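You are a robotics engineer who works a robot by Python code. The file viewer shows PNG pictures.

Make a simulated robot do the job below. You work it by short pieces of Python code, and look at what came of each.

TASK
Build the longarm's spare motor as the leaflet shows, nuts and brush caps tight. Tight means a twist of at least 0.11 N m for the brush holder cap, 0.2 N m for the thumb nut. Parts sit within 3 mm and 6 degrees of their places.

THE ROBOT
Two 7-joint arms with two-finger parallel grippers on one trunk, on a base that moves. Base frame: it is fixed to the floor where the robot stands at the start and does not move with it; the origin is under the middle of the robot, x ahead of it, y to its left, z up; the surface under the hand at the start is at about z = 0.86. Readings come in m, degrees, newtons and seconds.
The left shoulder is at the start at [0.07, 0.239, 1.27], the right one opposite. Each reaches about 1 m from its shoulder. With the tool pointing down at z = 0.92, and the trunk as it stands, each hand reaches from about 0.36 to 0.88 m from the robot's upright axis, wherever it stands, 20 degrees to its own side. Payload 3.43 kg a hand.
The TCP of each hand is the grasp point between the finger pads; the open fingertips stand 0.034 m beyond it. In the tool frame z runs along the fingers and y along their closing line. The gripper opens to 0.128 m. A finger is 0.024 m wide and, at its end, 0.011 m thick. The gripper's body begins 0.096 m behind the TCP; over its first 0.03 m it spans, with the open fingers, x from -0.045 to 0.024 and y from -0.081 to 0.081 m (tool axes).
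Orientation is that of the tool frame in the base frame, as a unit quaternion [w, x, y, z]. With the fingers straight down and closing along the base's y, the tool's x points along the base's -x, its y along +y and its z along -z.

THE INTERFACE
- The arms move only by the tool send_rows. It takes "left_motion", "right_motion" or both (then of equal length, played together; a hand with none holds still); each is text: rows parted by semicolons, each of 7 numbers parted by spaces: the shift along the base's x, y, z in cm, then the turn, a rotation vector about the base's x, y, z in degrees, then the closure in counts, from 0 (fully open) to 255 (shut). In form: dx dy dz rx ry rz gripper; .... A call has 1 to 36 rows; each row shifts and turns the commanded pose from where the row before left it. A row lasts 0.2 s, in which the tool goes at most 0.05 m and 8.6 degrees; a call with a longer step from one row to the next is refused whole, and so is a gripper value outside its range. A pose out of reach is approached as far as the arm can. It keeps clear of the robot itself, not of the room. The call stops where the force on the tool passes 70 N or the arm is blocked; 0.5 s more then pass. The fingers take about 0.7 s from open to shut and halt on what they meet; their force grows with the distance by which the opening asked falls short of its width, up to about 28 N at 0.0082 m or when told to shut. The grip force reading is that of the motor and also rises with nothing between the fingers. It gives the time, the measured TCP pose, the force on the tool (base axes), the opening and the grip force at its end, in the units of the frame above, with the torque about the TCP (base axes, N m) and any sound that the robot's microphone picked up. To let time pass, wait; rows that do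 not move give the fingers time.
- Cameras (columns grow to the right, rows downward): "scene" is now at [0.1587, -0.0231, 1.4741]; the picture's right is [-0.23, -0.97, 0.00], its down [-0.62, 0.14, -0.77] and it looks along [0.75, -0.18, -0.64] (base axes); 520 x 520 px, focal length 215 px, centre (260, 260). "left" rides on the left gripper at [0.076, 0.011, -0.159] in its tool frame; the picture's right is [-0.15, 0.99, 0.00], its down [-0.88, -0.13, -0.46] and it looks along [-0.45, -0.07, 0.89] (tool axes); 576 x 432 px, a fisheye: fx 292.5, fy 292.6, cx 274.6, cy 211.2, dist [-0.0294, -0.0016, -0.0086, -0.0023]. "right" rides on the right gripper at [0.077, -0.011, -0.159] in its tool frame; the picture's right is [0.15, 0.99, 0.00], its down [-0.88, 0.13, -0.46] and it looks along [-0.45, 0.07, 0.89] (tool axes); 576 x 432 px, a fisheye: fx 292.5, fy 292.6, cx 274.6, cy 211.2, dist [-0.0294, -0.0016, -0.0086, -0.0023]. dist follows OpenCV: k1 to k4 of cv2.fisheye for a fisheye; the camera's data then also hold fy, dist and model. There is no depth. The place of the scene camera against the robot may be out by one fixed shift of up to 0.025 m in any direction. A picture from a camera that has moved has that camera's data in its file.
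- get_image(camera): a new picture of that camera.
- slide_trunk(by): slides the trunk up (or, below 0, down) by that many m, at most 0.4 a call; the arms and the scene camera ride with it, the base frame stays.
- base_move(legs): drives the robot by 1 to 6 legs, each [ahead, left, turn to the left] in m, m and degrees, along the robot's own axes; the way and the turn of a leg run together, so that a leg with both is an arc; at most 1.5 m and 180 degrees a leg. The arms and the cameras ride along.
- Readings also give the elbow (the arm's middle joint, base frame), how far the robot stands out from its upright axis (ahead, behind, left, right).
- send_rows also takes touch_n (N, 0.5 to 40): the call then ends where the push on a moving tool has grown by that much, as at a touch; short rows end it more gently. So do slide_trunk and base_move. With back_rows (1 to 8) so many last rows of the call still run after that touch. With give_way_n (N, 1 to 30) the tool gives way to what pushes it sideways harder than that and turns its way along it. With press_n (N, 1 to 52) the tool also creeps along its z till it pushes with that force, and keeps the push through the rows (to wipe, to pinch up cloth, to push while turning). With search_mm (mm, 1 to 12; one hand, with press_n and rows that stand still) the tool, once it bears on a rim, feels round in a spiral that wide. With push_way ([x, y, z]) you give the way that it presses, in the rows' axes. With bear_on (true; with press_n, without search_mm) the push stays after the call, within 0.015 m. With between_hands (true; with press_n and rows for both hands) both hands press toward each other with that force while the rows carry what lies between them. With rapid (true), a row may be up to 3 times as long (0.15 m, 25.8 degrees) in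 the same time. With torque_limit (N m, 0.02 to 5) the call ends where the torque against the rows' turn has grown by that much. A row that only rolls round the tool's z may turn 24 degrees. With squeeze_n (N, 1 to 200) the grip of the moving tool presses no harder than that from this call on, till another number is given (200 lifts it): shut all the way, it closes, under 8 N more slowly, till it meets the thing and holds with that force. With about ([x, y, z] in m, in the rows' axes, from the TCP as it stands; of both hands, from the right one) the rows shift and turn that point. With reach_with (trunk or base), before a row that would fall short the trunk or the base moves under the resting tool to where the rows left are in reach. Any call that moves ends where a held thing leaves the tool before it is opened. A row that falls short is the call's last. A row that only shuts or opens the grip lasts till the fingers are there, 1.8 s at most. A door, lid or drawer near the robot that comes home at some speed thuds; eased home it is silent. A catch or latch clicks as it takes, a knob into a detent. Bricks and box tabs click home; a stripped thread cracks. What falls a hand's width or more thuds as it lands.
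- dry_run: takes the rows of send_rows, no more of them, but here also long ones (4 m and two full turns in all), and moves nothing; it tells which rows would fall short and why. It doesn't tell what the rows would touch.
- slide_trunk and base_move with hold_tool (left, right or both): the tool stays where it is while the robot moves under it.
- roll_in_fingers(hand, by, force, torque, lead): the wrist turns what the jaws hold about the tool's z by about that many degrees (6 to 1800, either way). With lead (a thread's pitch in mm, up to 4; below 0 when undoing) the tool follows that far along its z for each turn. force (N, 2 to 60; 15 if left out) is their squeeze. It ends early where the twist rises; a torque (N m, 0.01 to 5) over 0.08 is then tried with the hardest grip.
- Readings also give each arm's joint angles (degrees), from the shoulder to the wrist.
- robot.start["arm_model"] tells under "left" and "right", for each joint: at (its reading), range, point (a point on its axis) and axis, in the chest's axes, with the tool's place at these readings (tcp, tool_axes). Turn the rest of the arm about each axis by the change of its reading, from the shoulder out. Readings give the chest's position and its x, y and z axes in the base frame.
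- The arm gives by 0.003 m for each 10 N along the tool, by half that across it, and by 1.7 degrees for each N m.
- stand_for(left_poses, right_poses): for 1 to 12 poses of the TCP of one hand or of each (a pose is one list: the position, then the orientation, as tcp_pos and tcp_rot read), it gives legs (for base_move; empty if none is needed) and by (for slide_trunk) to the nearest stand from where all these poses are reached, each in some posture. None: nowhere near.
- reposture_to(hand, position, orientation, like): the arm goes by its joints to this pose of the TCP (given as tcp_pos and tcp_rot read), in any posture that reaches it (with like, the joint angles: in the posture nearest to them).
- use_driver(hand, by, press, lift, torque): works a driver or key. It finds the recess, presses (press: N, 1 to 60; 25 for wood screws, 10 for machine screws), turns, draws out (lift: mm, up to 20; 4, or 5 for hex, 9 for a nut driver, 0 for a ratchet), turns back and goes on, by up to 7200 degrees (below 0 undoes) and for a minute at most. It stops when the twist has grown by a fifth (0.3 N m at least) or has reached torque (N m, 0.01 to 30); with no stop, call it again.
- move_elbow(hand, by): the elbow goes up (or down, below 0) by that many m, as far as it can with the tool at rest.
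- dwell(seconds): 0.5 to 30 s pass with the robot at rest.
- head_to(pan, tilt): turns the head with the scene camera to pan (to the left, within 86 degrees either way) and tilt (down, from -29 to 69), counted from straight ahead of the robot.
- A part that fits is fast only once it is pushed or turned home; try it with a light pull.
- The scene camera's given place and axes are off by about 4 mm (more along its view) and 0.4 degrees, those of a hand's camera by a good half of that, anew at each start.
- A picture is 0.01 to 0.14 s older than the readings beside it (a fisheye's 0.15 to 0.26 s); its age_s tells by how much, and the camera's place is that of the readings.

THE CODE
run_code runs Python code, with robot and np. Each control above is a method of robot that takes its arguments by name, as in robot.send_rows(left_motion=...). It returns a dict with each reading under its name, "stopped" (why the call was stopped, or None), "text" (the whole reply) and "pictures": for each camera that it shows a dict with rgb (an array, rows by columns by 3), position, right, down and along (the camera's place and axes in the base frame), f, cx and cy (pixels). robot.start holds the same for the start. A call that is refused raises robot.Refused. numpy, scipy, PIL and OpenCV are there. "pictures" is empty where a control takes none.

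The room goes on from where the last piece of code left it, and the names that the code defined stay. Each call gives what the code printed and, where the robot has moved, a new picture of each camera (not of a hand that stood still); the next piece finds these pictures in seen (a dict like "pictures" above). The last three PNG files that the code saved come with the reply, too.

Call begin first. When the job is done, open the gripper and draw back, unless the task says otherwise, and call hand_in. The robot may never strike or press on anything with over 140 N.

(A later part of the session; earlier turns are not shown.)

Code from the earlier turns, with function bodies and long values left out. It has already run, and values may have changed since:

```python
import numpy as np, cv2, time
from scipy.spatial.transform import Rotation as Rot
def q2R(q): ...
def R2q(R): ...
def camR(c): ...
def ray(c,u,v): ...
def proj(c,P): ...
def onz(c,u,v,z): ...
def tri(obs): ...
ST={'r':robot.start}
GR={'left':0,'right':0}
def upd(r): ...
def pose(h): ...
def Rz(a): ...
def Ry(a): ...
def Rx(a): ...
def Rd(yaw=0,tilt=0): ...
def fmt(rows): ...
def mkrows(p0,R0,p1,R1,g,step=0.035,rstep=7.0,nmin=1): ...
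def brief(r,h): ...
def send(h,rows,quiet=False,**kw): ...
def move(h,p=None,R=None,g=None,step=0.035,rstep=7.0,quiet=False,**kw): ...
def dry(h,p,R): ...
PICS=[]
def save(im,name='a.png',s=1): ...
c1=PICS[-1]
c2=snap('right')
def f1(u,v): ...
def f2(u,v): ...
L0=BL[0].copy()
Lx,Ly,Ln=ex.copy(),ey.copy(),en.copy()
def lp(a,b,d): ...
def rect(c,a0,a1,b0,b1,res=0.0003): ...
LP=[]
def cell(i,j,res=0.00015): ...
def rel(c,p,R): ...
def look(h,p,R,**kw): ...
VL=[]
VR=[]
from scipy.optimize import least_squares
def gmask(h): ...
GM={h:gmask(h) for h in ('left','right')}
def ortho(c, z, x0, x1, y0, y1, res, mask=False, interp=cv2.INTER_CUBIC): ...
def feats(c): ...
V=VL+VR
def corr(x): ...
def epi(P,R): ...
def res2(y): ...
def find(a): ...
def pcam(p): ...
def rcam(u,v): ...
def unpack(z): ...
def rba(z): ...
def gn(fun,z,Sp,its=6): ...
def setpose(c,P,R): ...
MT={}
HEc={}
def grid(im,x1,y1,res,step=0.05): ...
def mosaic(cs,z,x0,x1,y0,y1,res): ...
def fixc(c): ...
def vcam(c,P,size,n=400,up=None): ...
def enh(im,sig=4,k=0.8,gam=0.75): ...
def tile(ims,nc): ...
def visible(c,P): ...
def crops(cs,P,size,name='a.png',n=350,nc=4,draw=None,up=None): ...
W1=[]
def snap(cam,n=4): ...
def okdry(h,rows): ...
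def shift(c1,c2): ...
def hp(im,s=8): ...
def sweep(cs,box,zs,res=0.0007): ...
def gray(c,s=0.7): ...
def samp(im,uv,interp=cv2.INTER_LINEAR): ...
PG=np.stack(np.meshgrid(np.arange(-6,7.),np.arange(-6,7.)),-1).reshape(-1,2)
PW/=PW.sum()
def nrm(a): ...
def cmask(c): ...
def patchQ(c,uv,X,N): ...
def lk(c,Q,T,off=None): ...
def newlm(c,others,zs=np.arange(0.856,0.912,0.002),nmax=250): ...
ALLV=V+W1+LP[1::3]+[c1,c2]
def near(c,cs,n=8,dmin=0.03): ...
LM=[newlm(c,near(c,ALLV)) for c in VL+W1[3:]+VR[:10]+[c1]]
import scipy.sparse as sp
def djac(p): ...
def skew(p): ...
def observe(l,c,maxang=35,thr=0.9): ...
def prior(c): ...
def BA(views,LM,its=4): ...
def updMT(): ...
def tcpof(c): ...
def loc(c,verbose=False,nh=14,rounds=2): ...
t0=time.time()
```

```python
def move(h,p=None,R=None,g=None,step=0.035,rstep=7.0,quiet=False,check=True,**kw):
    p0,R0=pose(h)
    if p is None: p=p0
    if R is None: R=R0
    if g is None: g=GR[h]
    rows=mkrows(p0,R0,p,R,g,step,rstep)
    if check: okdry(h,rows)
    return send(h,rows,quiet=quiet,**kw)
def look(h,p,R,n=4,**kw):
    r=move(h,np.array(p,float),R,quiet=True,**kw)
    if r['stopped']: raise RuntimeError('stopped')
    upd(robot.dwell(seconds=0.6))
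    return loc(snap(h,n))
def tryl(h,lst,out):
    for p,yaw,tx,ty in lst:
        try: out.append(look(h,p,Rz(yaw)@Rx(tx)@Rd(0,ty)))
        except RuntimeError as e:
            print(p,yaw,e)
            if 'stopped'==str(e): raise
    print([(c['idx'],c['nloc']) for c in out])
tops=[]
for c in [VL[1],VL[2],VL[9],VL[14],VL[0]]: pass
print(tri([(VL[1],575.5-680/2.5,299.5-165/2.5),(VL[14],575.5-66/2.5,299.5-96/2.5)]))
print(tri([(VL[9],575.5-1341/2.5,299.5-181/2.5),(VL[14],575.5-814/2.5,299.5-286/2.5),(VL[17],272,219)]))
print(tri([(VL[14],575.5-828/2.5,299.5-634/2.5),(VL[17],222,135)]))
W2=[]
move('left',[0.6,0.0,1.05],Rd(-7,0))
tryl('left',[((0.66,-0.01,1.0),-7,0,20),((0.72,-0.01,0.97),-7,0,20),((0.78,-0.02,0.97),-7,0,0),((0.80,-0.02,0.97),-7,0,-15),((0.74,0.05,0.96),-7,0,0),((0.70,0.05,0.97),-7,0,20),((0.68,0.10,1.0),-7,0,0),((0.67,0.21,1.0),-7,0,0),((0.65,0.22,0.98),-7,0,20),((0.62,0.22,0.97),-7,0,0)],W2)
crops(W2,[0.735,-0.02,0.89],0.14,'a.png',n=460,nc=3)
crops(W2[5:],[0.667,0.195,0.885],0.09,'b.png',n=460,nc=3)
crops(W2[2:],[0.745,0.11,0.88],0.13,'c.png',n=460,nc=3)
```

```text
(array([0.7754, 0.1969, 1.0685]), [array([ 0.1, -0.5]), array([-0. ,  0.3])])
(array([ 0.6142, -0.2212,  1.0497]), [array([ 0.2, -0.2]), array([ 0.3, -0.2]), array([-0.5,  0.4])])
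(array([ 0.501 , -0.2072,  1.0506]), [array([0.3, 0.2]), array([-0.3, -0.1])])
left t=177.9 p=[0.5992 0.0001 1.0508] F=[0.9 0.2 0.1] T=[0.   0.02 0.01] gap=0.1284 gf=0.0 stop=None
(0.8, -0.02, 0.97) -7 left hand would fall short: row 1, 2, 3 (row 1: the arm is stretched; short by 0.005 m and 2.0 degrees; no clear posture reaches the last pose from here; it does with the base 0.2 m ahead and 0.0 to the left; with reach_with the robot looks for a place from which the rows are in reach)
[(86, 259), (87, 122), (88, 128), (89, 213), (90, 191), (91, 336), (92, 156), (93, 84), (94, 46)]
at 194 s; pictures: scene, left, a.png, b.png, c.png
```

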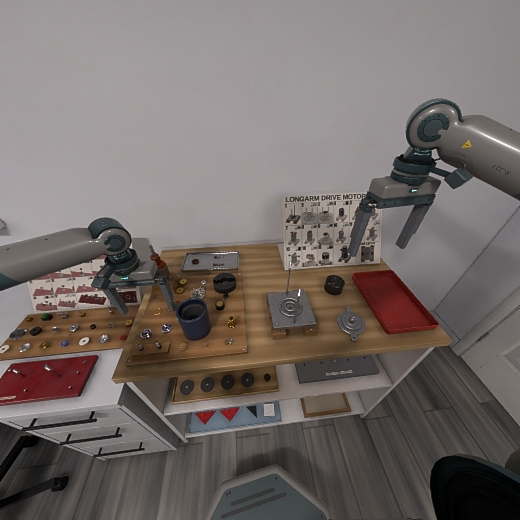

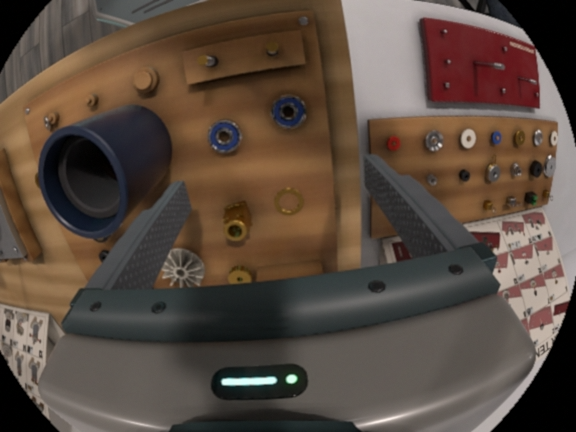

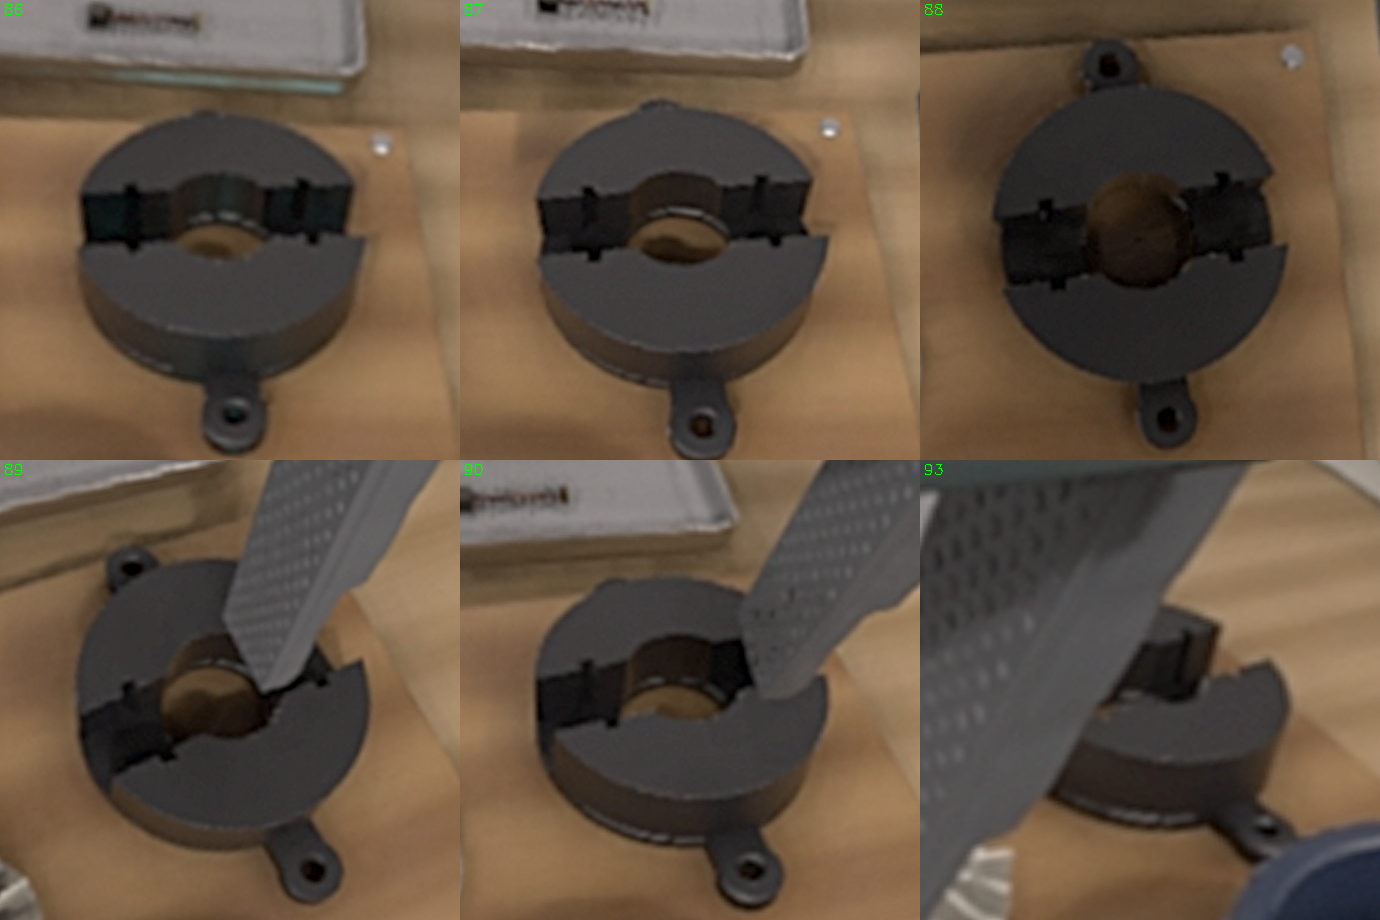

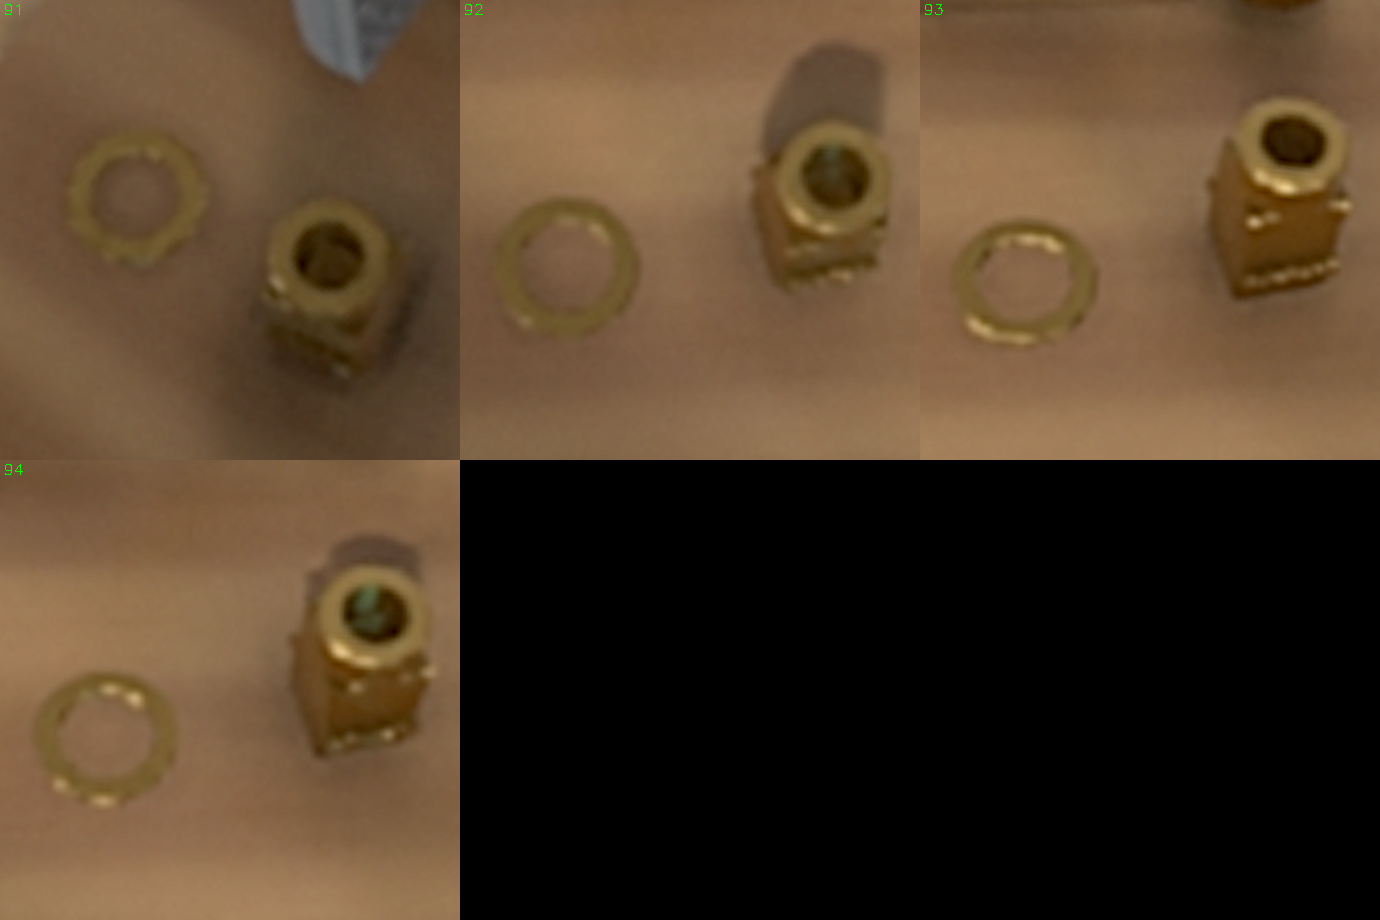

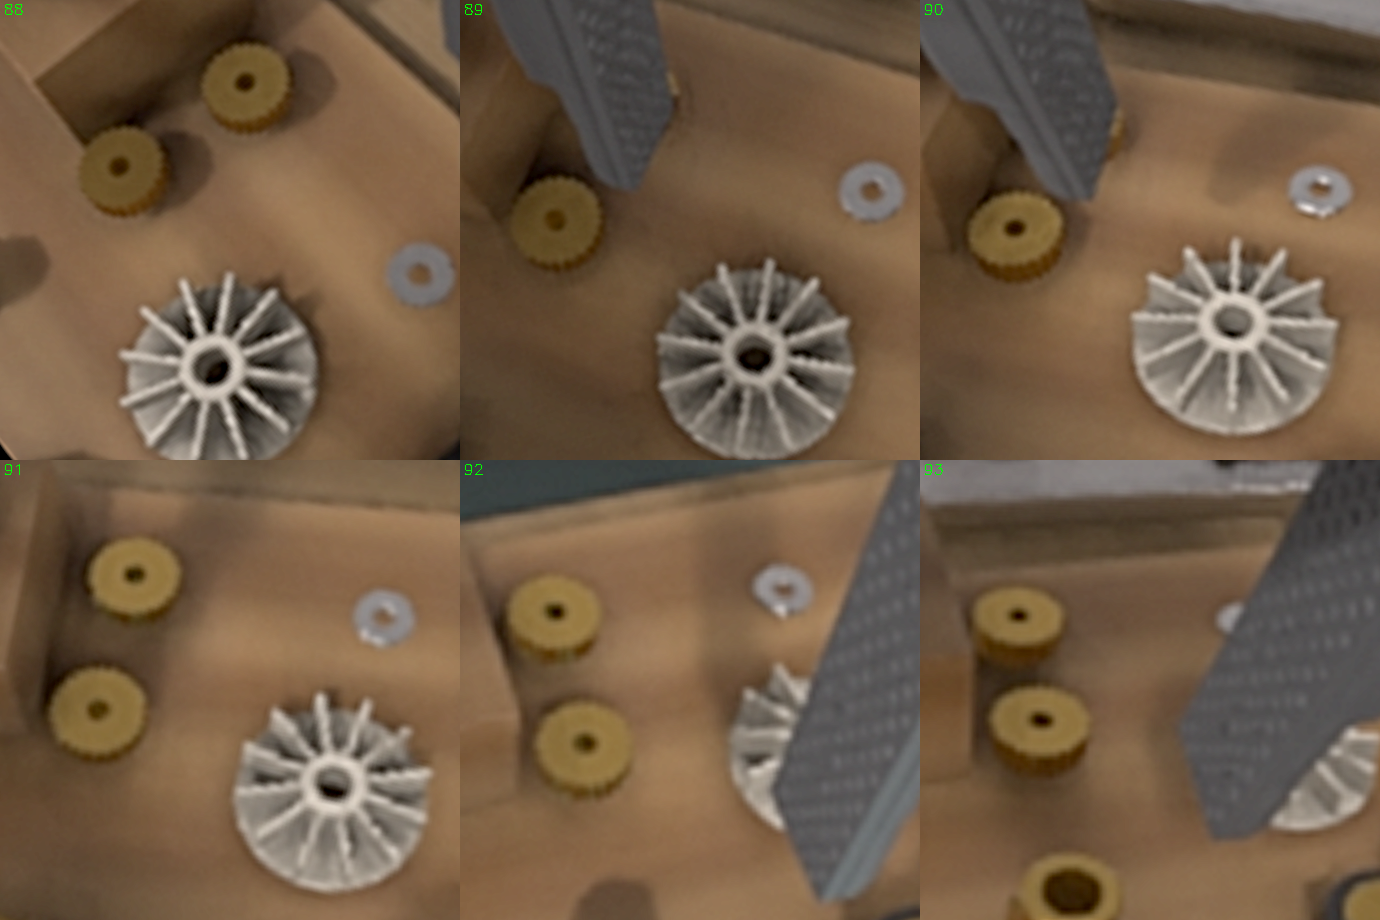

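```python
move('left',[0.62,0.22,1.11],Rd(-7,0))
move('right',[0.45,-0.62,1.2],Rd(0,0))
move('left',[0.558,-0.214,1.11],Rd(-7,0))
W3=[]
tryl('left',[((0.558,-0.214,1.04),-7,0,0),((0.558,-0.214,0.98),-7,0,0),((0.60,-0.219,0.98),-7,0,0),((0.63,-0.223,0.98),-7,0,0),((0.54,-0.212,1.0),-7,0,25),((0.56,-0.214,1.11),-7,0,0),
  ((0.50,-0.37,1.11),-30,0,0),((0.50,-0.38,1.0),-30,0,0),((0.55,-0.40,0.97),-20,0,0),((0.62,-0.40,0.98),-20,0,0),((0.58,-0.39,0.98),-20,0,30),((0.48,-0.38,0.97),-20,0,30),((0.48,-0.38,1.11),-20,0,0)],W3)
crops(W3[:6],[0.558,-0.214,0.905],0.095,'a.png',n=460,nc=3)
crops(W3[6:],[0.48,-0.39,0.87],0.14,'b.png',n=460,nc=3)
crops(W3[6:],[0.62,-0.41,0.88],0.09,'c.png',n=460,nc=3)
```

```text
left t=196.0 p=[0.6203 0.2186 1.1087] F=[0.4 0.6 0.3] T=[ 0.    0.   -0.03] gap=0.1284 gf=0.0 stop=None
right t=198.7 p=[ 0.4487 -0.6193  1.2015] F=[-0.6 -0.1  0.7] T=[ 0.    0.   -0.04] gap=0.1279 gf=0.0 stop=None
left t=202.0 p=[ 0.5583 -0.2132  1.1106] F=[-0.2  0.   0.1] T=[-0.01 -0.02  0.  ] gap=0.1284 gf=0.0 stop=None
(0.5, -0.37, 1.11) -30 left hand would fall short: row 3, 4, 5 (row 3: joint 2 at its end (1 is at the shoulder); short by 0.019 m and 3.0 degrees; no clear posture reaches the last pose from here; it does with the base 0.0 m ahead and -0.1 to the left; it does with the tool turned by [-26.0, 15.0, 0.0] degrees about the base axes; with reach_with the robot looks for a place from which the rows are in reach)
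(0.5, -0.38, 1.0) -30 left hand would fall short: row 3, 4, 5, 6 (row 3: joint 2 at its end (1 is at the shoulder); short by 0.007 m and 1.0 degrees; no clear posture reaches the last pose from here; it does with the base 0.0 m ahead and -0.1 to the left; it does with the tool turned by [-26.0, 15.0, 0.0] degrees about the base axes; with reach_with the robot looks for a place from which the rows are in reach)
(0.55, -0.4, 0.97) -20 left hand would fall short: row 3, 4, 5, 6, 7 (row 3: joint 2 at its end (1 is at the shoulder); short by 0.011 m and 1.0 degrees; no clear posture reaches the last pose from here; it does with the base 0.0 m ahead and -0.2 to the left; it does with the tool turned by [-27.0, -13.0, 0.0] degrees about the base axes; with reach_with the robot looks for a place from which the rows are in reach)
(0.62, -0.4, 0.98) -20 left hand would fall short: row 3, 4, 5, 6, 7 (row 3: joint 2 at its end (1 is at the shoulder); short by 0.023 m and 1.0 degrees; no clear posture reaches the last pose from here; it does with the base 0.0 m ahead and -0.2 to the left; with reach_with the robot looks for a place from which the rows are in reach)
(0.58, -0.39, 0.98) -20 left hand would fall short: row 5, 6, 7 (row 5: joint 2 at its end (1 is at the shoulder); short by 0.023 m and 3.0 degrees; no clear posture reaches the last pose from here; it does with the base -0.071 m ahead and -0.071 to the left; it does with the tool turned by [-12.0, 4.0, -8.0] degrees about the base axes; with reach_with the robot looks for a place from which the rows are in reach)
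(0.48, -0.38, 0.97) -20 left hand would fall short: row 5, 6, 7 (row 5: joint 2 at its end (1 is at the shoulder); short by 0.01 m and 1.0 degrees; no clear posture reaches the last pose from here; it does with the base -0.071 m ahead and -0.071 to the left; it does with the tool turned by [-12.0, 4.0, -8.0] degrees about the base axes; with reach_with the robot looks for a place from which the rows are in reach)
(0.48, -0.38, 1.11) -20 left hand would fall short: row 3, 4, 5, 6 (row 3: joint 2 at its end (1 is at the shoulder); short by 0.005 m and 0.0 degrees; no clear posture reaches the last pose from here; it does with the base 0.0 m ahead and -0.1 to the left; it does with the tool turned by [-28.0, 10.0, 0.0] degrees about the base axes; with reach_with the robot looks for a place from which the rows are in reach)
[(95, 374), (96, 292), (97, 384), (98, 378), (99, 200), (100, 494)]
Traceback (most recent call last):
  File "code23", line 9, in <module>
    crops(W3[6:],[0.48,-0.39,0.87],0.14,'b.png',n=460,nc=3)
    ~~~~~^^^^^^^^^^^^^^^^^^^^^^^^^^^^^^^^^^^^^^^^^^^^^^^^^^
  File "code16", line 40, in crops
    save(tile(ims,min(nc,len(ims))),name)
         ~~~~^^^^^^^^^^^^^^^^^^^^^^
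  File "code16", line 28, in tile
    while len(ims)%nc: ims.append(np.zeros_like(ims[0]))
          ~~~~~~~~^~~
ZeroDivisionError: integer modulo by zero
at 212 s; pictures: scene, right, left, a.png
```

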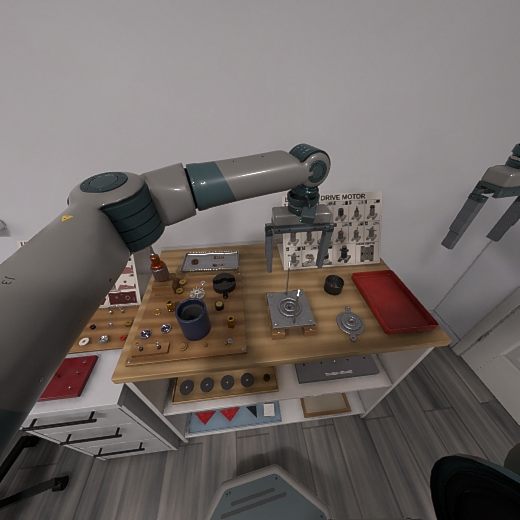

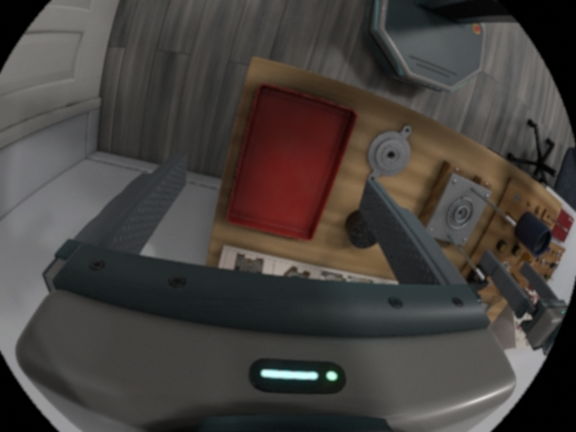

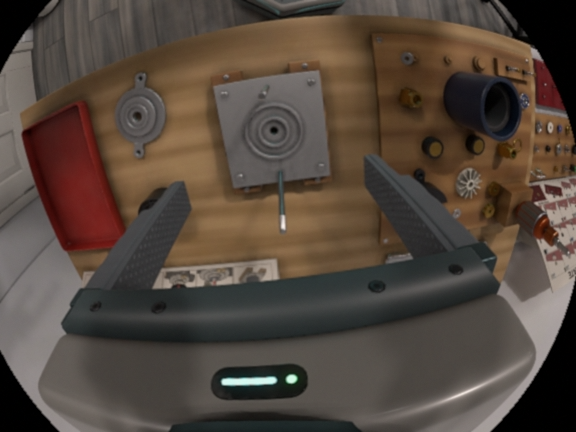

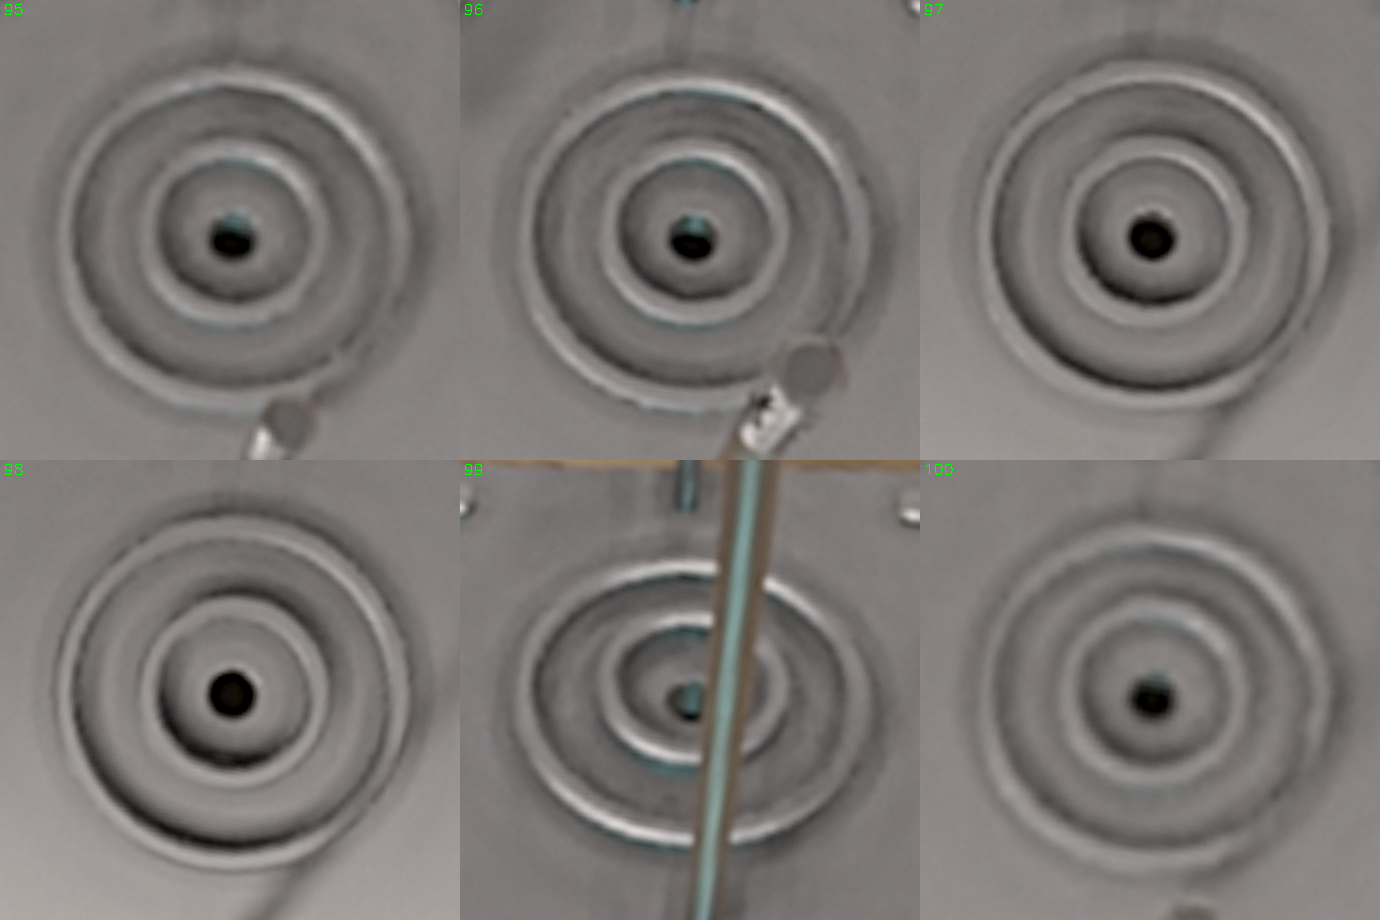

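```python
def fimg(c):
    if c.get('fid')!=id(c['rgb']):
        c['fimg']=cv2.GaussianBlur(np.sqrt(c['rgb'].astype(np.float32)),(0,0),0.5); c['fid']=id(c['rgb'])
    return c['fimg']
def basis(n):
    n=np.asarray(n,float); n=n/np.linalg.norm(n); a=np.array([1.,0,0]) if abs(n[0])<0.9 else np.array([0,1.,0]); a=a-n*(a@n); a/=np.linalg.norm(a); return a,np.cross(n,a),n
def circ(C,r,n=(0,0,1),ang=None):
    if ang is None: ang=np.radians(np.arange(0,360,5.))
    a,b,_=basis(n); return np.asarray(C)+r*(np.cos(ang)[:,None]*a+np.sin(ang)[:,None]*b)
def edges(c,P,Tn,sr=2.0,usemask=True,pol=None):
    u=proj(c,P); t=proj(c,P+Tn*1e-4)-u; t/=np.linalg.norm(t,axis=1,keepdims=True)+1e-12; nn=np.stack([t[:,1],-t[:,0]],1)
    s=np.arange(-sr-0.5,sr+0.51,0.25); G=u[:,None]+nn[:,None]*s[None,:,None]
    S=sum(samp(fimg(c),G+k*t[:,None],cv2.INTER_CUBIC) for k in (-1,0,1))/3
    D=S[:,4:]-S[:,:-4]; g=np.linalg.norm(D,axis=2) if pol is None else np.maximum(pol(D),0); s=s[2:-2]
    k=np.argmax(g,1); ok=(k>0)&(k<len(s)-1); k=np.clip(k,1,len(s)-2); i=np.arange(len(k)); a,b,d=g[i,k-1],g[i,k],g[i,k+1]
    off=s[k]+0.25*0.5*(a-d)/np.minimum(a-2*b+d,-1e-6); ue=u+nn*off[:,None]
    ok&=(u[:,0]>4)&(u[:,0]<571)&(u[:,1]>4)&(u[:,1]<427)
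    if usemask: ok&=samp(cmask(c),ue[:,None],cv2.INTER_NEAREST)[:,0]>0
    return ue,nn,b*ok
def fitmodel(cs,model,x0,srs=(2.5,1.5,1.2),usemask=True,prior_=None,gmin=0.15,verbose=True):
    # model(x,c)-> points, tangents
    x=np.array(x0,float)
    for sr in srs:
        E=[]
        for c in cs:
            P,Tn=model(x,c); ue,nn,g=edges(c,P,Tn,sr,usemask); E.append((ue,nn,np.minimum(g/0.6,1)*(g>gmin)))
        def f(y):
            r=np.concatenate([((proj(c,model(y,c,x)[0])-ue)*nn).sum(1)*w for c,(ue,nn,w) in zip(cs,E)])
            return np.r_[r,(y-x0)/(np.asarray(prior_) if prior_ is not None else 0.02)*0.3]
        s=least_squares(f,x,loss='cauchy',f_scale=0.3,x_scale=0.001); x=s.x
    w=np.concatenate([e[2] for e in E]); r=s.fun[:len(w)][w>0]/w[w>0]
    if verbose: print('fit',np.round(x*1000,2),'n',len(r),'/',len(w),'med',np.round(np.median(np.abs(r)),2))
    return x
def arcsel(C,c,arc,n=(0,0,1)):
    a,b,_=basis(n); d=c['position']-C; a0=np.arctan2(d@b,d@a)
    return a0+np.radians({'all':np.arange(0,360,5.),'near':np.arange(-75,76,5.),'far':np.arange(95,266,5.)}[arc] if isinstance(arc,str) else np.asarray(arc,float))
def fitc(cs,C,r,arc='all',fix='',n=(0,0,1),**kw):
    def model(x,c,xr=None):
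        ang=arcsel((x if xr is None else xr)[:3],c,arc,n); return circ(x[:3],x[3],n,ang),circ([0,0,0],1,n,ang+np.pi/2)
    pr=[1e-6 if k in fix else 0.02 for k in 'xyzr']
    return fitmodel([c for c in cs if not kw.get('usemask',True) or visible(c,C)],model,np.r_[C,r],prior_=pr,**kw)
def poly(v,im,P,col=(0,255,0),closed=True,dots=False):
    u=proj(v,np.asarray(P,float))
    if dots:
        for q in u: cv2.circle(im,tuple(np.round(q*16).astype(int).tolist()),14,col,-1,cv2.LINE_AA,4)
    else: cv2.polylines(im,[np.round(u*16).astype(np.int32)],closed,col,1,cv2.LINE_AA,4)
def dcirc(*cl,n=(0,0,1)):
    def d(v,im):
        for k,x in enumerate(cl): poly(v,im,circ(x[:3],x[3],n,np.radians(np.arange(0,360,10.))),[(0,255,0),(255,0,0),(0,255,255),(255,0,255),(255,255,0)][k%5],dots=True)
    return d
def heat(cs,xy,rs,zs,arc='all'):
    Hm=np.zeros((len(zs),len(rs))); n=0
    for c in cs:
        if not visible(c,[*xy,np.mean(zs)]): continue
        f=fimg(c); gm=np.sqrt(np.sqrt((cv2.Sobel(f,cv2.CV_32F,1,0)**2+cv2.Sobel(f,cv2.CV_32F,0,1)**2).sum(2))); gm=(gm-cv2.GaussianBlur(gm,(0,0),2.5))*(cmask(c)>0)
        ang=arcsel(np.array([*xy,0]),c,arc)
        P=np.zeros((len(zs),len(rs),len(ang),3)); P[...,0]=xy[0]+rs[:,None]*np.cos(ang); P[...,1]=xy[1]+rs[:,None]*np.sin(ang); P[...,2]=zs[:,None,None]
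        Hm+=samp(gm.astype(np.float32),proj(c,P).reshape(-1,len(ang),2)).mean(1).reshape(len(zs),len(rs)); n+=1
    Hm/=n
    from scipy.ndimage import maximum_filter
    pk=np.argwhere((Hm==maximum_filter(Hm,5))&(Hm>0.25*Hm.max())); pk=sorted(pk,key=lambda p:-Hm[tuple(p)])[:8]
    print([(round(float(rs[j]*1000),1),round(float(zs[i]*1000),1),round(float(Hm[i,j]),2)) for i,j in pk]); return Hm
FV=W3+VL[13:]
heat(FV,(0.5575,-0.2143),np.arange(0.002,0.045,0.00025),np.arange(0.89,0.915,0.0005))
h0=fitc(FV,[0.5575,-0.2143,0.9],0.005); h1=fitc(FV,[0.5575,-0.2143,0.905],0.0155); h2=fitc(FV,[0.5575,-0.2143,0.904],0.033)
crops(W3,[0.558,-0.214,0.905],0.085,'a.png',n=460,nc=3,draw=dcirc(h0,h1,h2))
```

```text
[(4.5, 900.5, 1.4), (15.5, 907.0, 0.75), (32.5, 904.5, 0.67), (19.8, 907.0, 0.43)]
fit [ 556.94 -214.41  902.36    4.28] n 697 / 792 med 0.34
fit [ 557.06 -214.47  908.15   15.47] n 773 / 792 med 0.23
fit [ 556.84 -214.11  906.05   32.35] n 731 / 792 med 0.25
at 212 s; pictures: a.png
```

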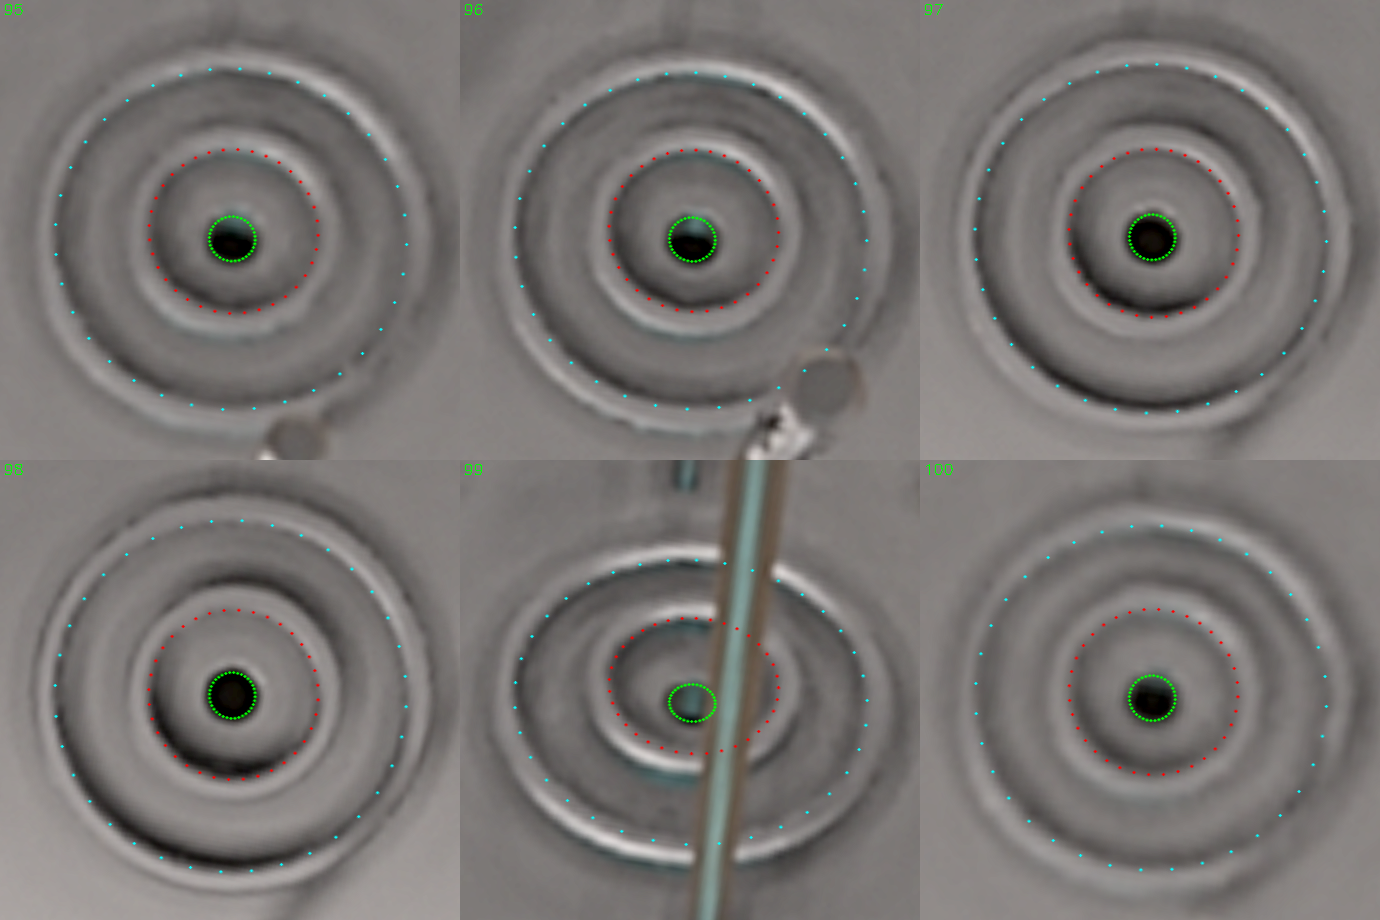

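```python
AX=np.array([0.5570,-0.2143]); YAW=-7.05
def grip(h,g,n=1,**kw):
    r=send(h,[[0,0,0,0,0,0,g]]*n,**kw); return r
def toolcam(c):
    t,R=MT[c['cam']]; v={k:c[k] for k in ('f','fy','cx','cy','dist','model','rgb','cam','idx')}; v.update(position=t.copy(),right=R[:,0].copy(),down=R[:,1].copy(),along=R[:,2].copy()); return v
FG={'left':[],'right':[]}
move('left',[0.55,-0.60+0.5,1.15],Rd(-7,0))
for g in (0,100,170,215,240,255):
    r=grip('left',g,2); c=snap('left'); c['gap']=r['left_finger_gap']; FG['left'].append(c)
def dfing(gap):
    def d(v,im):
        for s in (-1,1):
            y=s*gap/2
            poly(v,im,[[0.012,y,-0.0],[0.012,y,0.034],[-0.012,y,0.034],[-0.012,y,0]],closed=False)
            poly(v,im,[[0.012,y,0.034],[0.012,y+s*0.011,0.034]],closed=False,col=(255,0,0))
    return d
ims=[]
for c in FG['left']:
    v=vcam(toolcam(c),[0,0,0.02],0.16 if c['gap']>0.06 else 0.08,460,up=np.array([-1.,0,0])); im=enh(v['rgb']); dfing(c['gap'])(v,im); ims.append(im)
save(tile(ims,3))
```

```text
left t=213.9 p=[ 0.553  -0.1008  1.1513] F=[ 0.4 -0.4 -0.3] T=[-0.01  0.    0.  ] gap=0.1284 gf=0.0 stop=None
left t=214.3 p=[ 0.5524 -0.0998  1.1515] F=[-0.1  0.6  0.2] T=[ 0.01  0.01 -0.01] gap=0.1284 gf=0.0 stop=None
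left t=215.3 p=[ 0.5524 -0.0999  1.1515] F=[ 0.1  0.2 -0.3] T=[-0.03  0.02  0.01] gap=0.0775 gf=0.1 stop=None
left t=216.1 p=[ 0.552  -0.1001  1.1525] F=[0.7 0.4 0.3] T=[-0.03 -0.02  0.  ] gap=0.0425 gf=0.0 stop=None
left t=216.9 p=[ 0.5515 -0.1008  1.1513] F=[-0.6  0.2 -1.8] T=[-0.01 -0.01 -0.02] gap=0.0203 gf=0.1 stop=None
left t=217.7 p=[ 0.552  -0.1008  1.1513] F=[ 0.4 -0.9  0.1] T=[0.02 0.01 0.04] gap=0.0070 gf=0.0 stop=None
left t=218.5 p=[ 0.5514 -0.1005  1.1513] F=[0.9 0.1 0.4] T=[0.01 0.   0.01] gap=0.0000 gf=21.3 stop=None
at 219 s; pictures: scene, left, a.png
```

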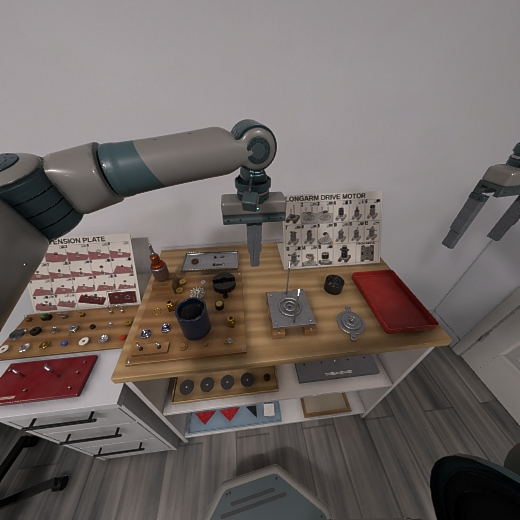

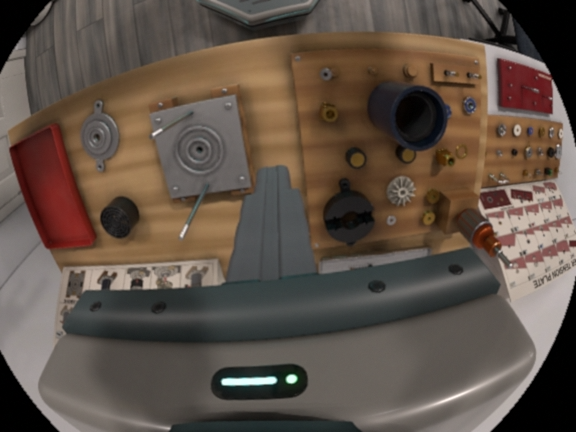

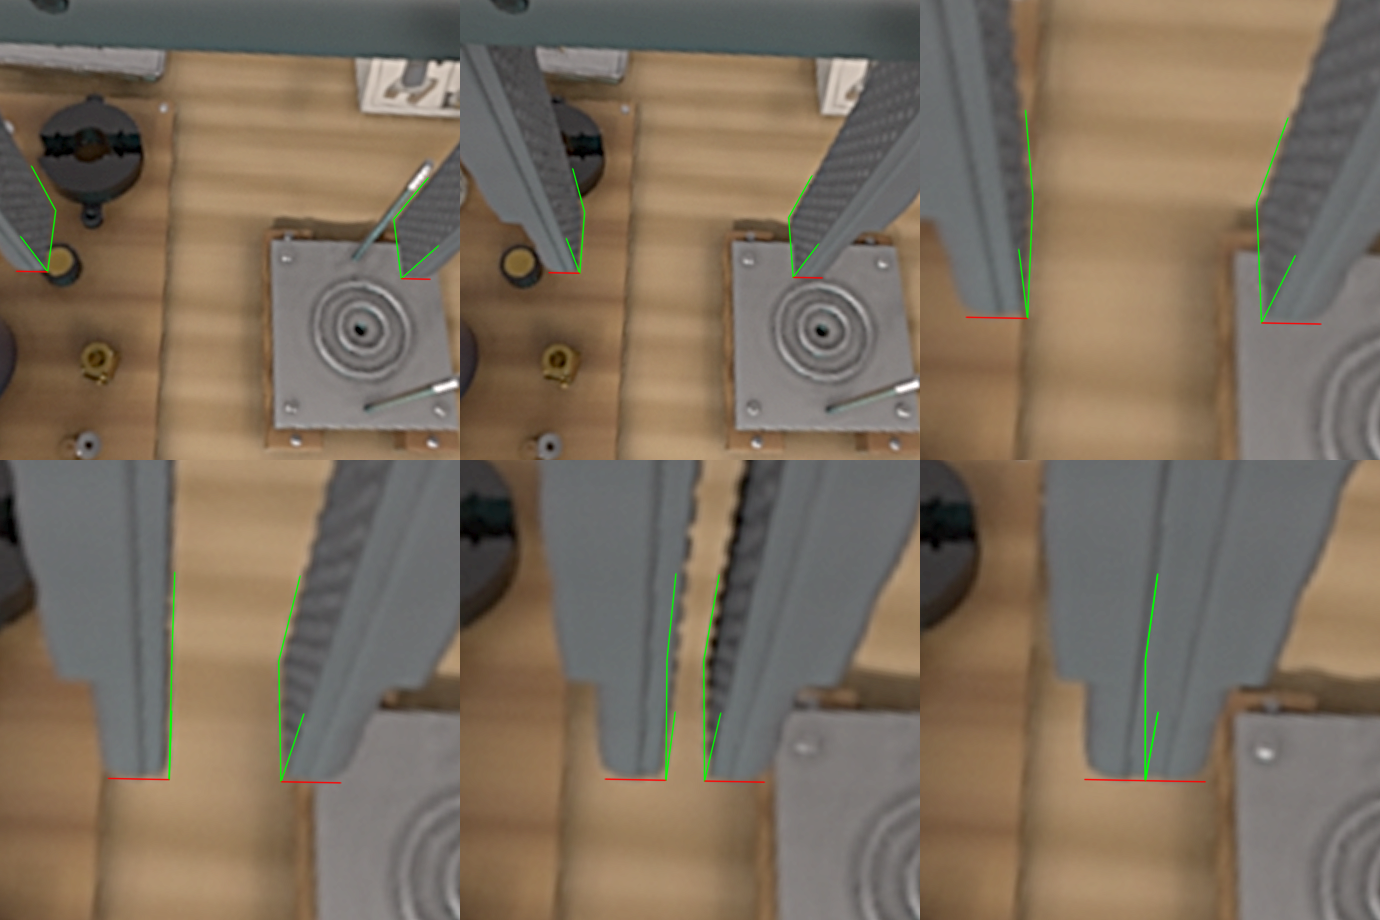

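```python
grip('left',0,2,quiet=True)
BV=VL[:14]+W1+W2
zs=np.arange(0.865,0.90,0.0005)
for n,xy,rm in (('wave',(0.669,0.220),0.018),('b1',(0.583,0.244),0.018),('b2',(0.588,0.183),0.018),('nut1',(0.741,0.148),0.016),('nut2',(0.785,0.138),0.016),('w1',(0.772,0.062),0.012),('fan',(0.716,0.083),0.03)):
    print(n,end=' '); heat(BV,xy,np.arange(0.002,rm,0.00025),zs)
wv=fitc(BV,[0.669,0.220,0.873],0.0145); wv2=fitc(BV,[0.669,0.220,0.873],0.010)
b1=fitc(BV,[0.583,0.244,0.881],0.015); b2=fitc(BV,[0.588,0.183,0.881],0.015)
w1=fitc(BV,[0.772,0.062,0.873],0.009); w1i=fitc(BV,[0.772,0.062,0.873],0.0032)
crops(W2[5:]+VL[:2],wv[:3],0.045,'a.png',draw=dcirc(wv,wv2),nc=3)
crops(W2[6:]+W1[1:4],b1[:3],0.045,'b.png',draw=dcirc(b1),nc=3)
```

```text
wave [(15.0, 871.5, 0.34), (8.8, 871.5, 0.27), (2.0, 884.5, 0.14)]
b1 [(2.8, 873.0, 0.51), (14.0, 877.0, 0.4), (2.0, 869.0, 0.39), (2.0, 880.5, 0.34), (7.5, 888.0, 0.2), (5.8, 866.0, 0.19), (9.5, 885.5, 0.19), (10.8, 881.5, 0.18)]
b2 [(4.0, 879.5, 0.69), (12.5, 880.0, 0.43), (15.5, 880.0, 0.39), (15.0, 873.0, 0.31), (2.0, 865.0, 0.26), (2.0, 890.0, 0.24)]
nut1 [(2.0, 881.5, 0.56), (2.0, 876.5, 0.53), (12.5, 881.5, 0.4), (7.8, 888.5, 0.38), (14.8, 874.0, 0.25), (2.0, 866.0, 0.17)]
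nut2 [(2.0, 881.0, 0.66), (13.3, 880.0, 0.44), (7.8, 887.5, 0.3)]
w1 [(9.5, 872.0, 0.75), (2.8, 871.0, 0.39), (5.3, 880.0, 0.31)]
fan [(27.5, 872.5, 0.44), (2.8, 871.0, 0.41), (4.3, 881.0, 0.41), (2.0, 886.5, 0.37), (7.0, 886.5, 0.27), (23.8, 884.5, 0.14), (10.5, 881.0, 0.13), (6.0, 893.5, 0.13)]
fit [667.67 219.64 873.07  14.62] n 1507 / 1800 med 0.26
fit [667.93 219.8  872.29   8.98] n 1554 / 1800 med 0.31
fit [583.94 243.06 875.81  14.03] n 1081 / 1584 med 0.33
fit [589.65 181.21 880.04  13.9 ] n 1314 / 1800 med 0.32
fit [770.67  62.74 873.91   9.04] n 1514 / 1584 med 0.17
fit [770.8   62.77 873.22   2.68] n 1415 / 1584 med 0.17
at 220 s; pictures: scene, left, a.png, b.png
```

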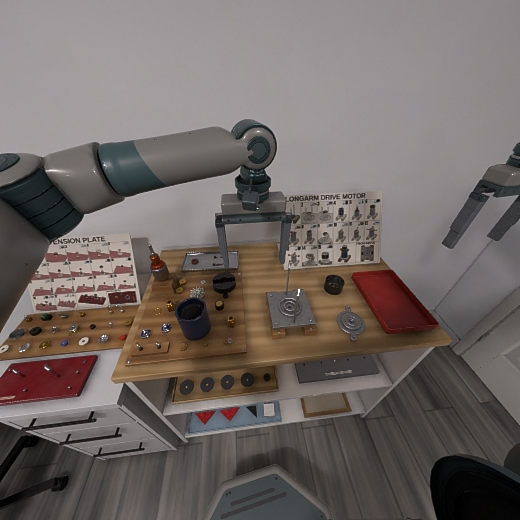

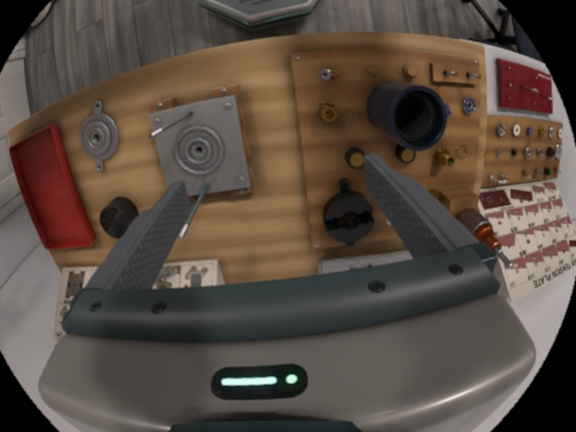

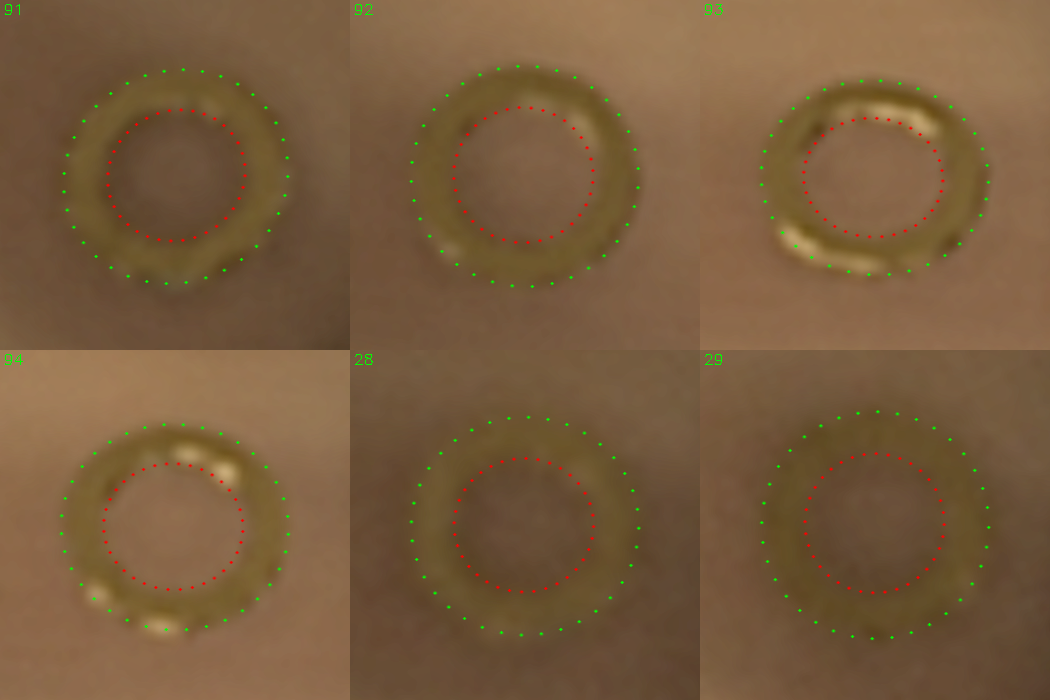

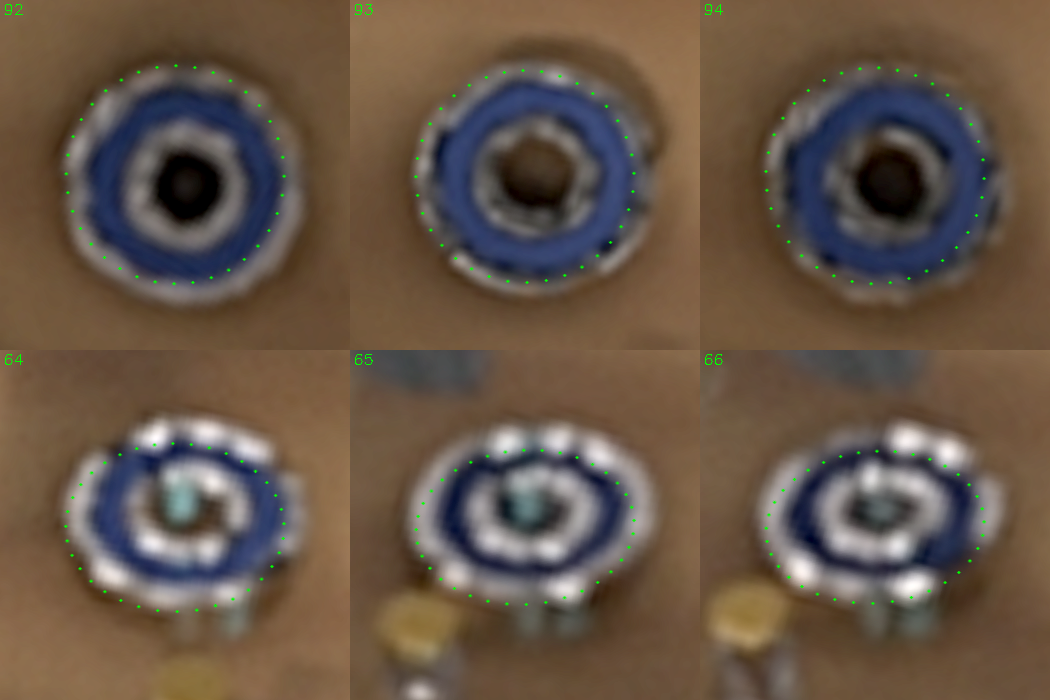

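```python
ALLV=ALLV+W2+W3
LM+= [newlm(c,near(c,ALLV,dmin=0.025)) for c in W2+W3]
BA(ALLV,LM);BA(ALLV,LM); updMT()
CUR={}
def see(h,n=2,wait=0.5):
    upd(robot.dwell(seconds=wait)); c=loc(snap(h,n)); CUR[h]=(tcpof(c),ST['r'][h+'_tcp_pos']); return c
def here(h):
    if h in CUR and np.linalg.norm(np.array(CUR[h][1])-ST['r'][h+'_tcp_pos'])<0.0003: return CUR[h][0]
    return pose(h)
def move(h,p=None,R=None,g=None,step=0.035,rstep=7.0,quiet=False,check=True,**kw):
    p0,R0=here(h)
    if p is None: p=p0
    if R is None: R=R0
    if g is None: g=GR[h]
    rows=mkrows(p0,R0,np.array(p,float),R,g,step,rstep)
    if check: okdry(h,rows)
    return send(h,rows,quiet=quiet,**kw)
def rel_(h,d=(0,0,0),rv=(0,0,0),g=None,step=0.035,rstep=7.0,check=True,still=0,**kw):
    d=np.array(d,float); rv=np.array(rv,float); n=int(max(1,np.ceil(np.linalg.norm(d)/step-1e-6),np.ceil(np.linalg.norm(rv)/rstep-1e-6))); g=GR[h] if g is None else g
    rows=[list(d*100/n)+list(rv/n)+[g]]*n+[[0]*6+[g]]*still
    if check and (np.linalg.norm(d)>0.02 or np.linalg.norm(rv)>3): okdry(h,rows)
    return send(h,rows,**kw)
def err(c,p,R):
    p0,R0=tcpof(c); return np.array(p)-p0,Rot.from_matrix(R@R0.T).as_rotvec(degrees=True)
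def servo(h,p,R,tol=0.0003,rtol=0.25,its=5,up=(0,0,0.002),ztol=0.001,n=2):
    up=np.array(up,float); un=up/np.linalg.norm(up)
    for it in range(its+1):
        c=see(h,n); e,rv=err(c,p,R); el=e-un*(e@un)
        print('  servo',c['idx'],c['nloc'],np.round(e*1000,2),np.round(rv,2))
        if (np.linalg.norm(el)<tol and abs(e@un)<ztol and np.linalg.norm(rv)<rtol) or it==its: return c
        assert np.linalg.norm(e)<0.012 and np.linalg.norm(rv)<6
        k=1.0 if np.linalg.norm(e)>0.001 else 0.8
        r=send(h,[list((e*k+up)*100)+list(rv*k)+[GR[h]],list(-up*100)+[0,0,0,GR[h]]],quiet=True)
        if r['stopped']: raise RuntimeError('stopped')
def g4(gap): return int(round(255*(1-gap/0.128)))
def prune(xy,r):
    for l in LM:
        k=np.linalg.norm(l['X'][:,:2]-np.array(xy[:2]),axis=1)>r
        for a in ('X','uv','N','T'): l[a]=l[a][k]
wv=fitc(BV,wv[:3],wv[3]); h1=fitc(FV,h1[:3],h1[3]); h0=fitc(FV,h0[:3],h0[3])
move('left',[0.668,0.22,1.13],Rd(YAW),g=g4(0.038))
move('left',[0.668,0.22,0.925],Rd(YAW))
c=servo('left',[*wv[:2],0.917],Rd(YAW))
crops([c],wv[:3],0.09,n=700,draw=dcirc(wv))
```

```text
obs 49768 med 0.8227066618273112 0.39336067354057613 prior rms [0.5461 0.5972 0.5804 0.8728 0.9376 0.7535]
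left [-0.3641  1.2436  1.7577] [-0.1039  0.1763 -0.0991]
right [-0.5296  3.2017  1.5033] [-0.0573 -0.0002  0.0647]
obs 42028 med 0.7467706108151668 0.34140992960468697 prior rms [0.5377 0.6015 0.5792 0.8588 0.9316 0.7568]
left [-0.3453  1.1992  1.7565] [-0.1101  0.1744 -0.0984]
right [-0.5298  3.1746  1.4765] [-0.0619  0.0043  0.0652]
left 67 [ 0.0744  0.0109 -0.1584]
right 40 [ 0.0734 -0.0116 -0.1592]
fit [667.55 219.56 873.25  14.61] n 1499 / 1800 med 0.26
fit [ 557.15 -214.43  908.16   15.46] n 769 / 792 med 0.22
fit [ 556.96 -214.32  902.73    4.24] n 702 / 792 med 0.34
left t=222.6 p=[0.6665 0.2212 1.1297] F=[ 1.4  0.  -0.1] T=[-0.03 -0.01  0.04] gap=0.0378 gf=0.2 stop=None
left t=224.3 p=[0.6681 0.2181 0.9254] F=[0.4 0.2 0.8] T=[-0.01 -0.01 -0.01] gap=0.0378 gf=0.0 stop=None
  servo 107 81 [-0.36  1.15 -7.96] [0.21 0.04 0.09]
  servo 108 62 [ 0.54 -1.3   0.8 ] [-0.29  0.09  0.09]
  servo 109 69 [ 0.08  0.3  -0.99] [-0.14 -0.07 -0.23]
  servo 110 65 [0.62 0.23 0.04] [-0.16 -0.11 -0.2 ]
  servo 111 70 [-0.4  -0.05  0.02] [0.27 0.16 0.23]
  servo 112 70 [-0.14 -0.84  0.29] [0.33 0.21 0.25]
at 232 s; pictures: scene, left, a.png
```

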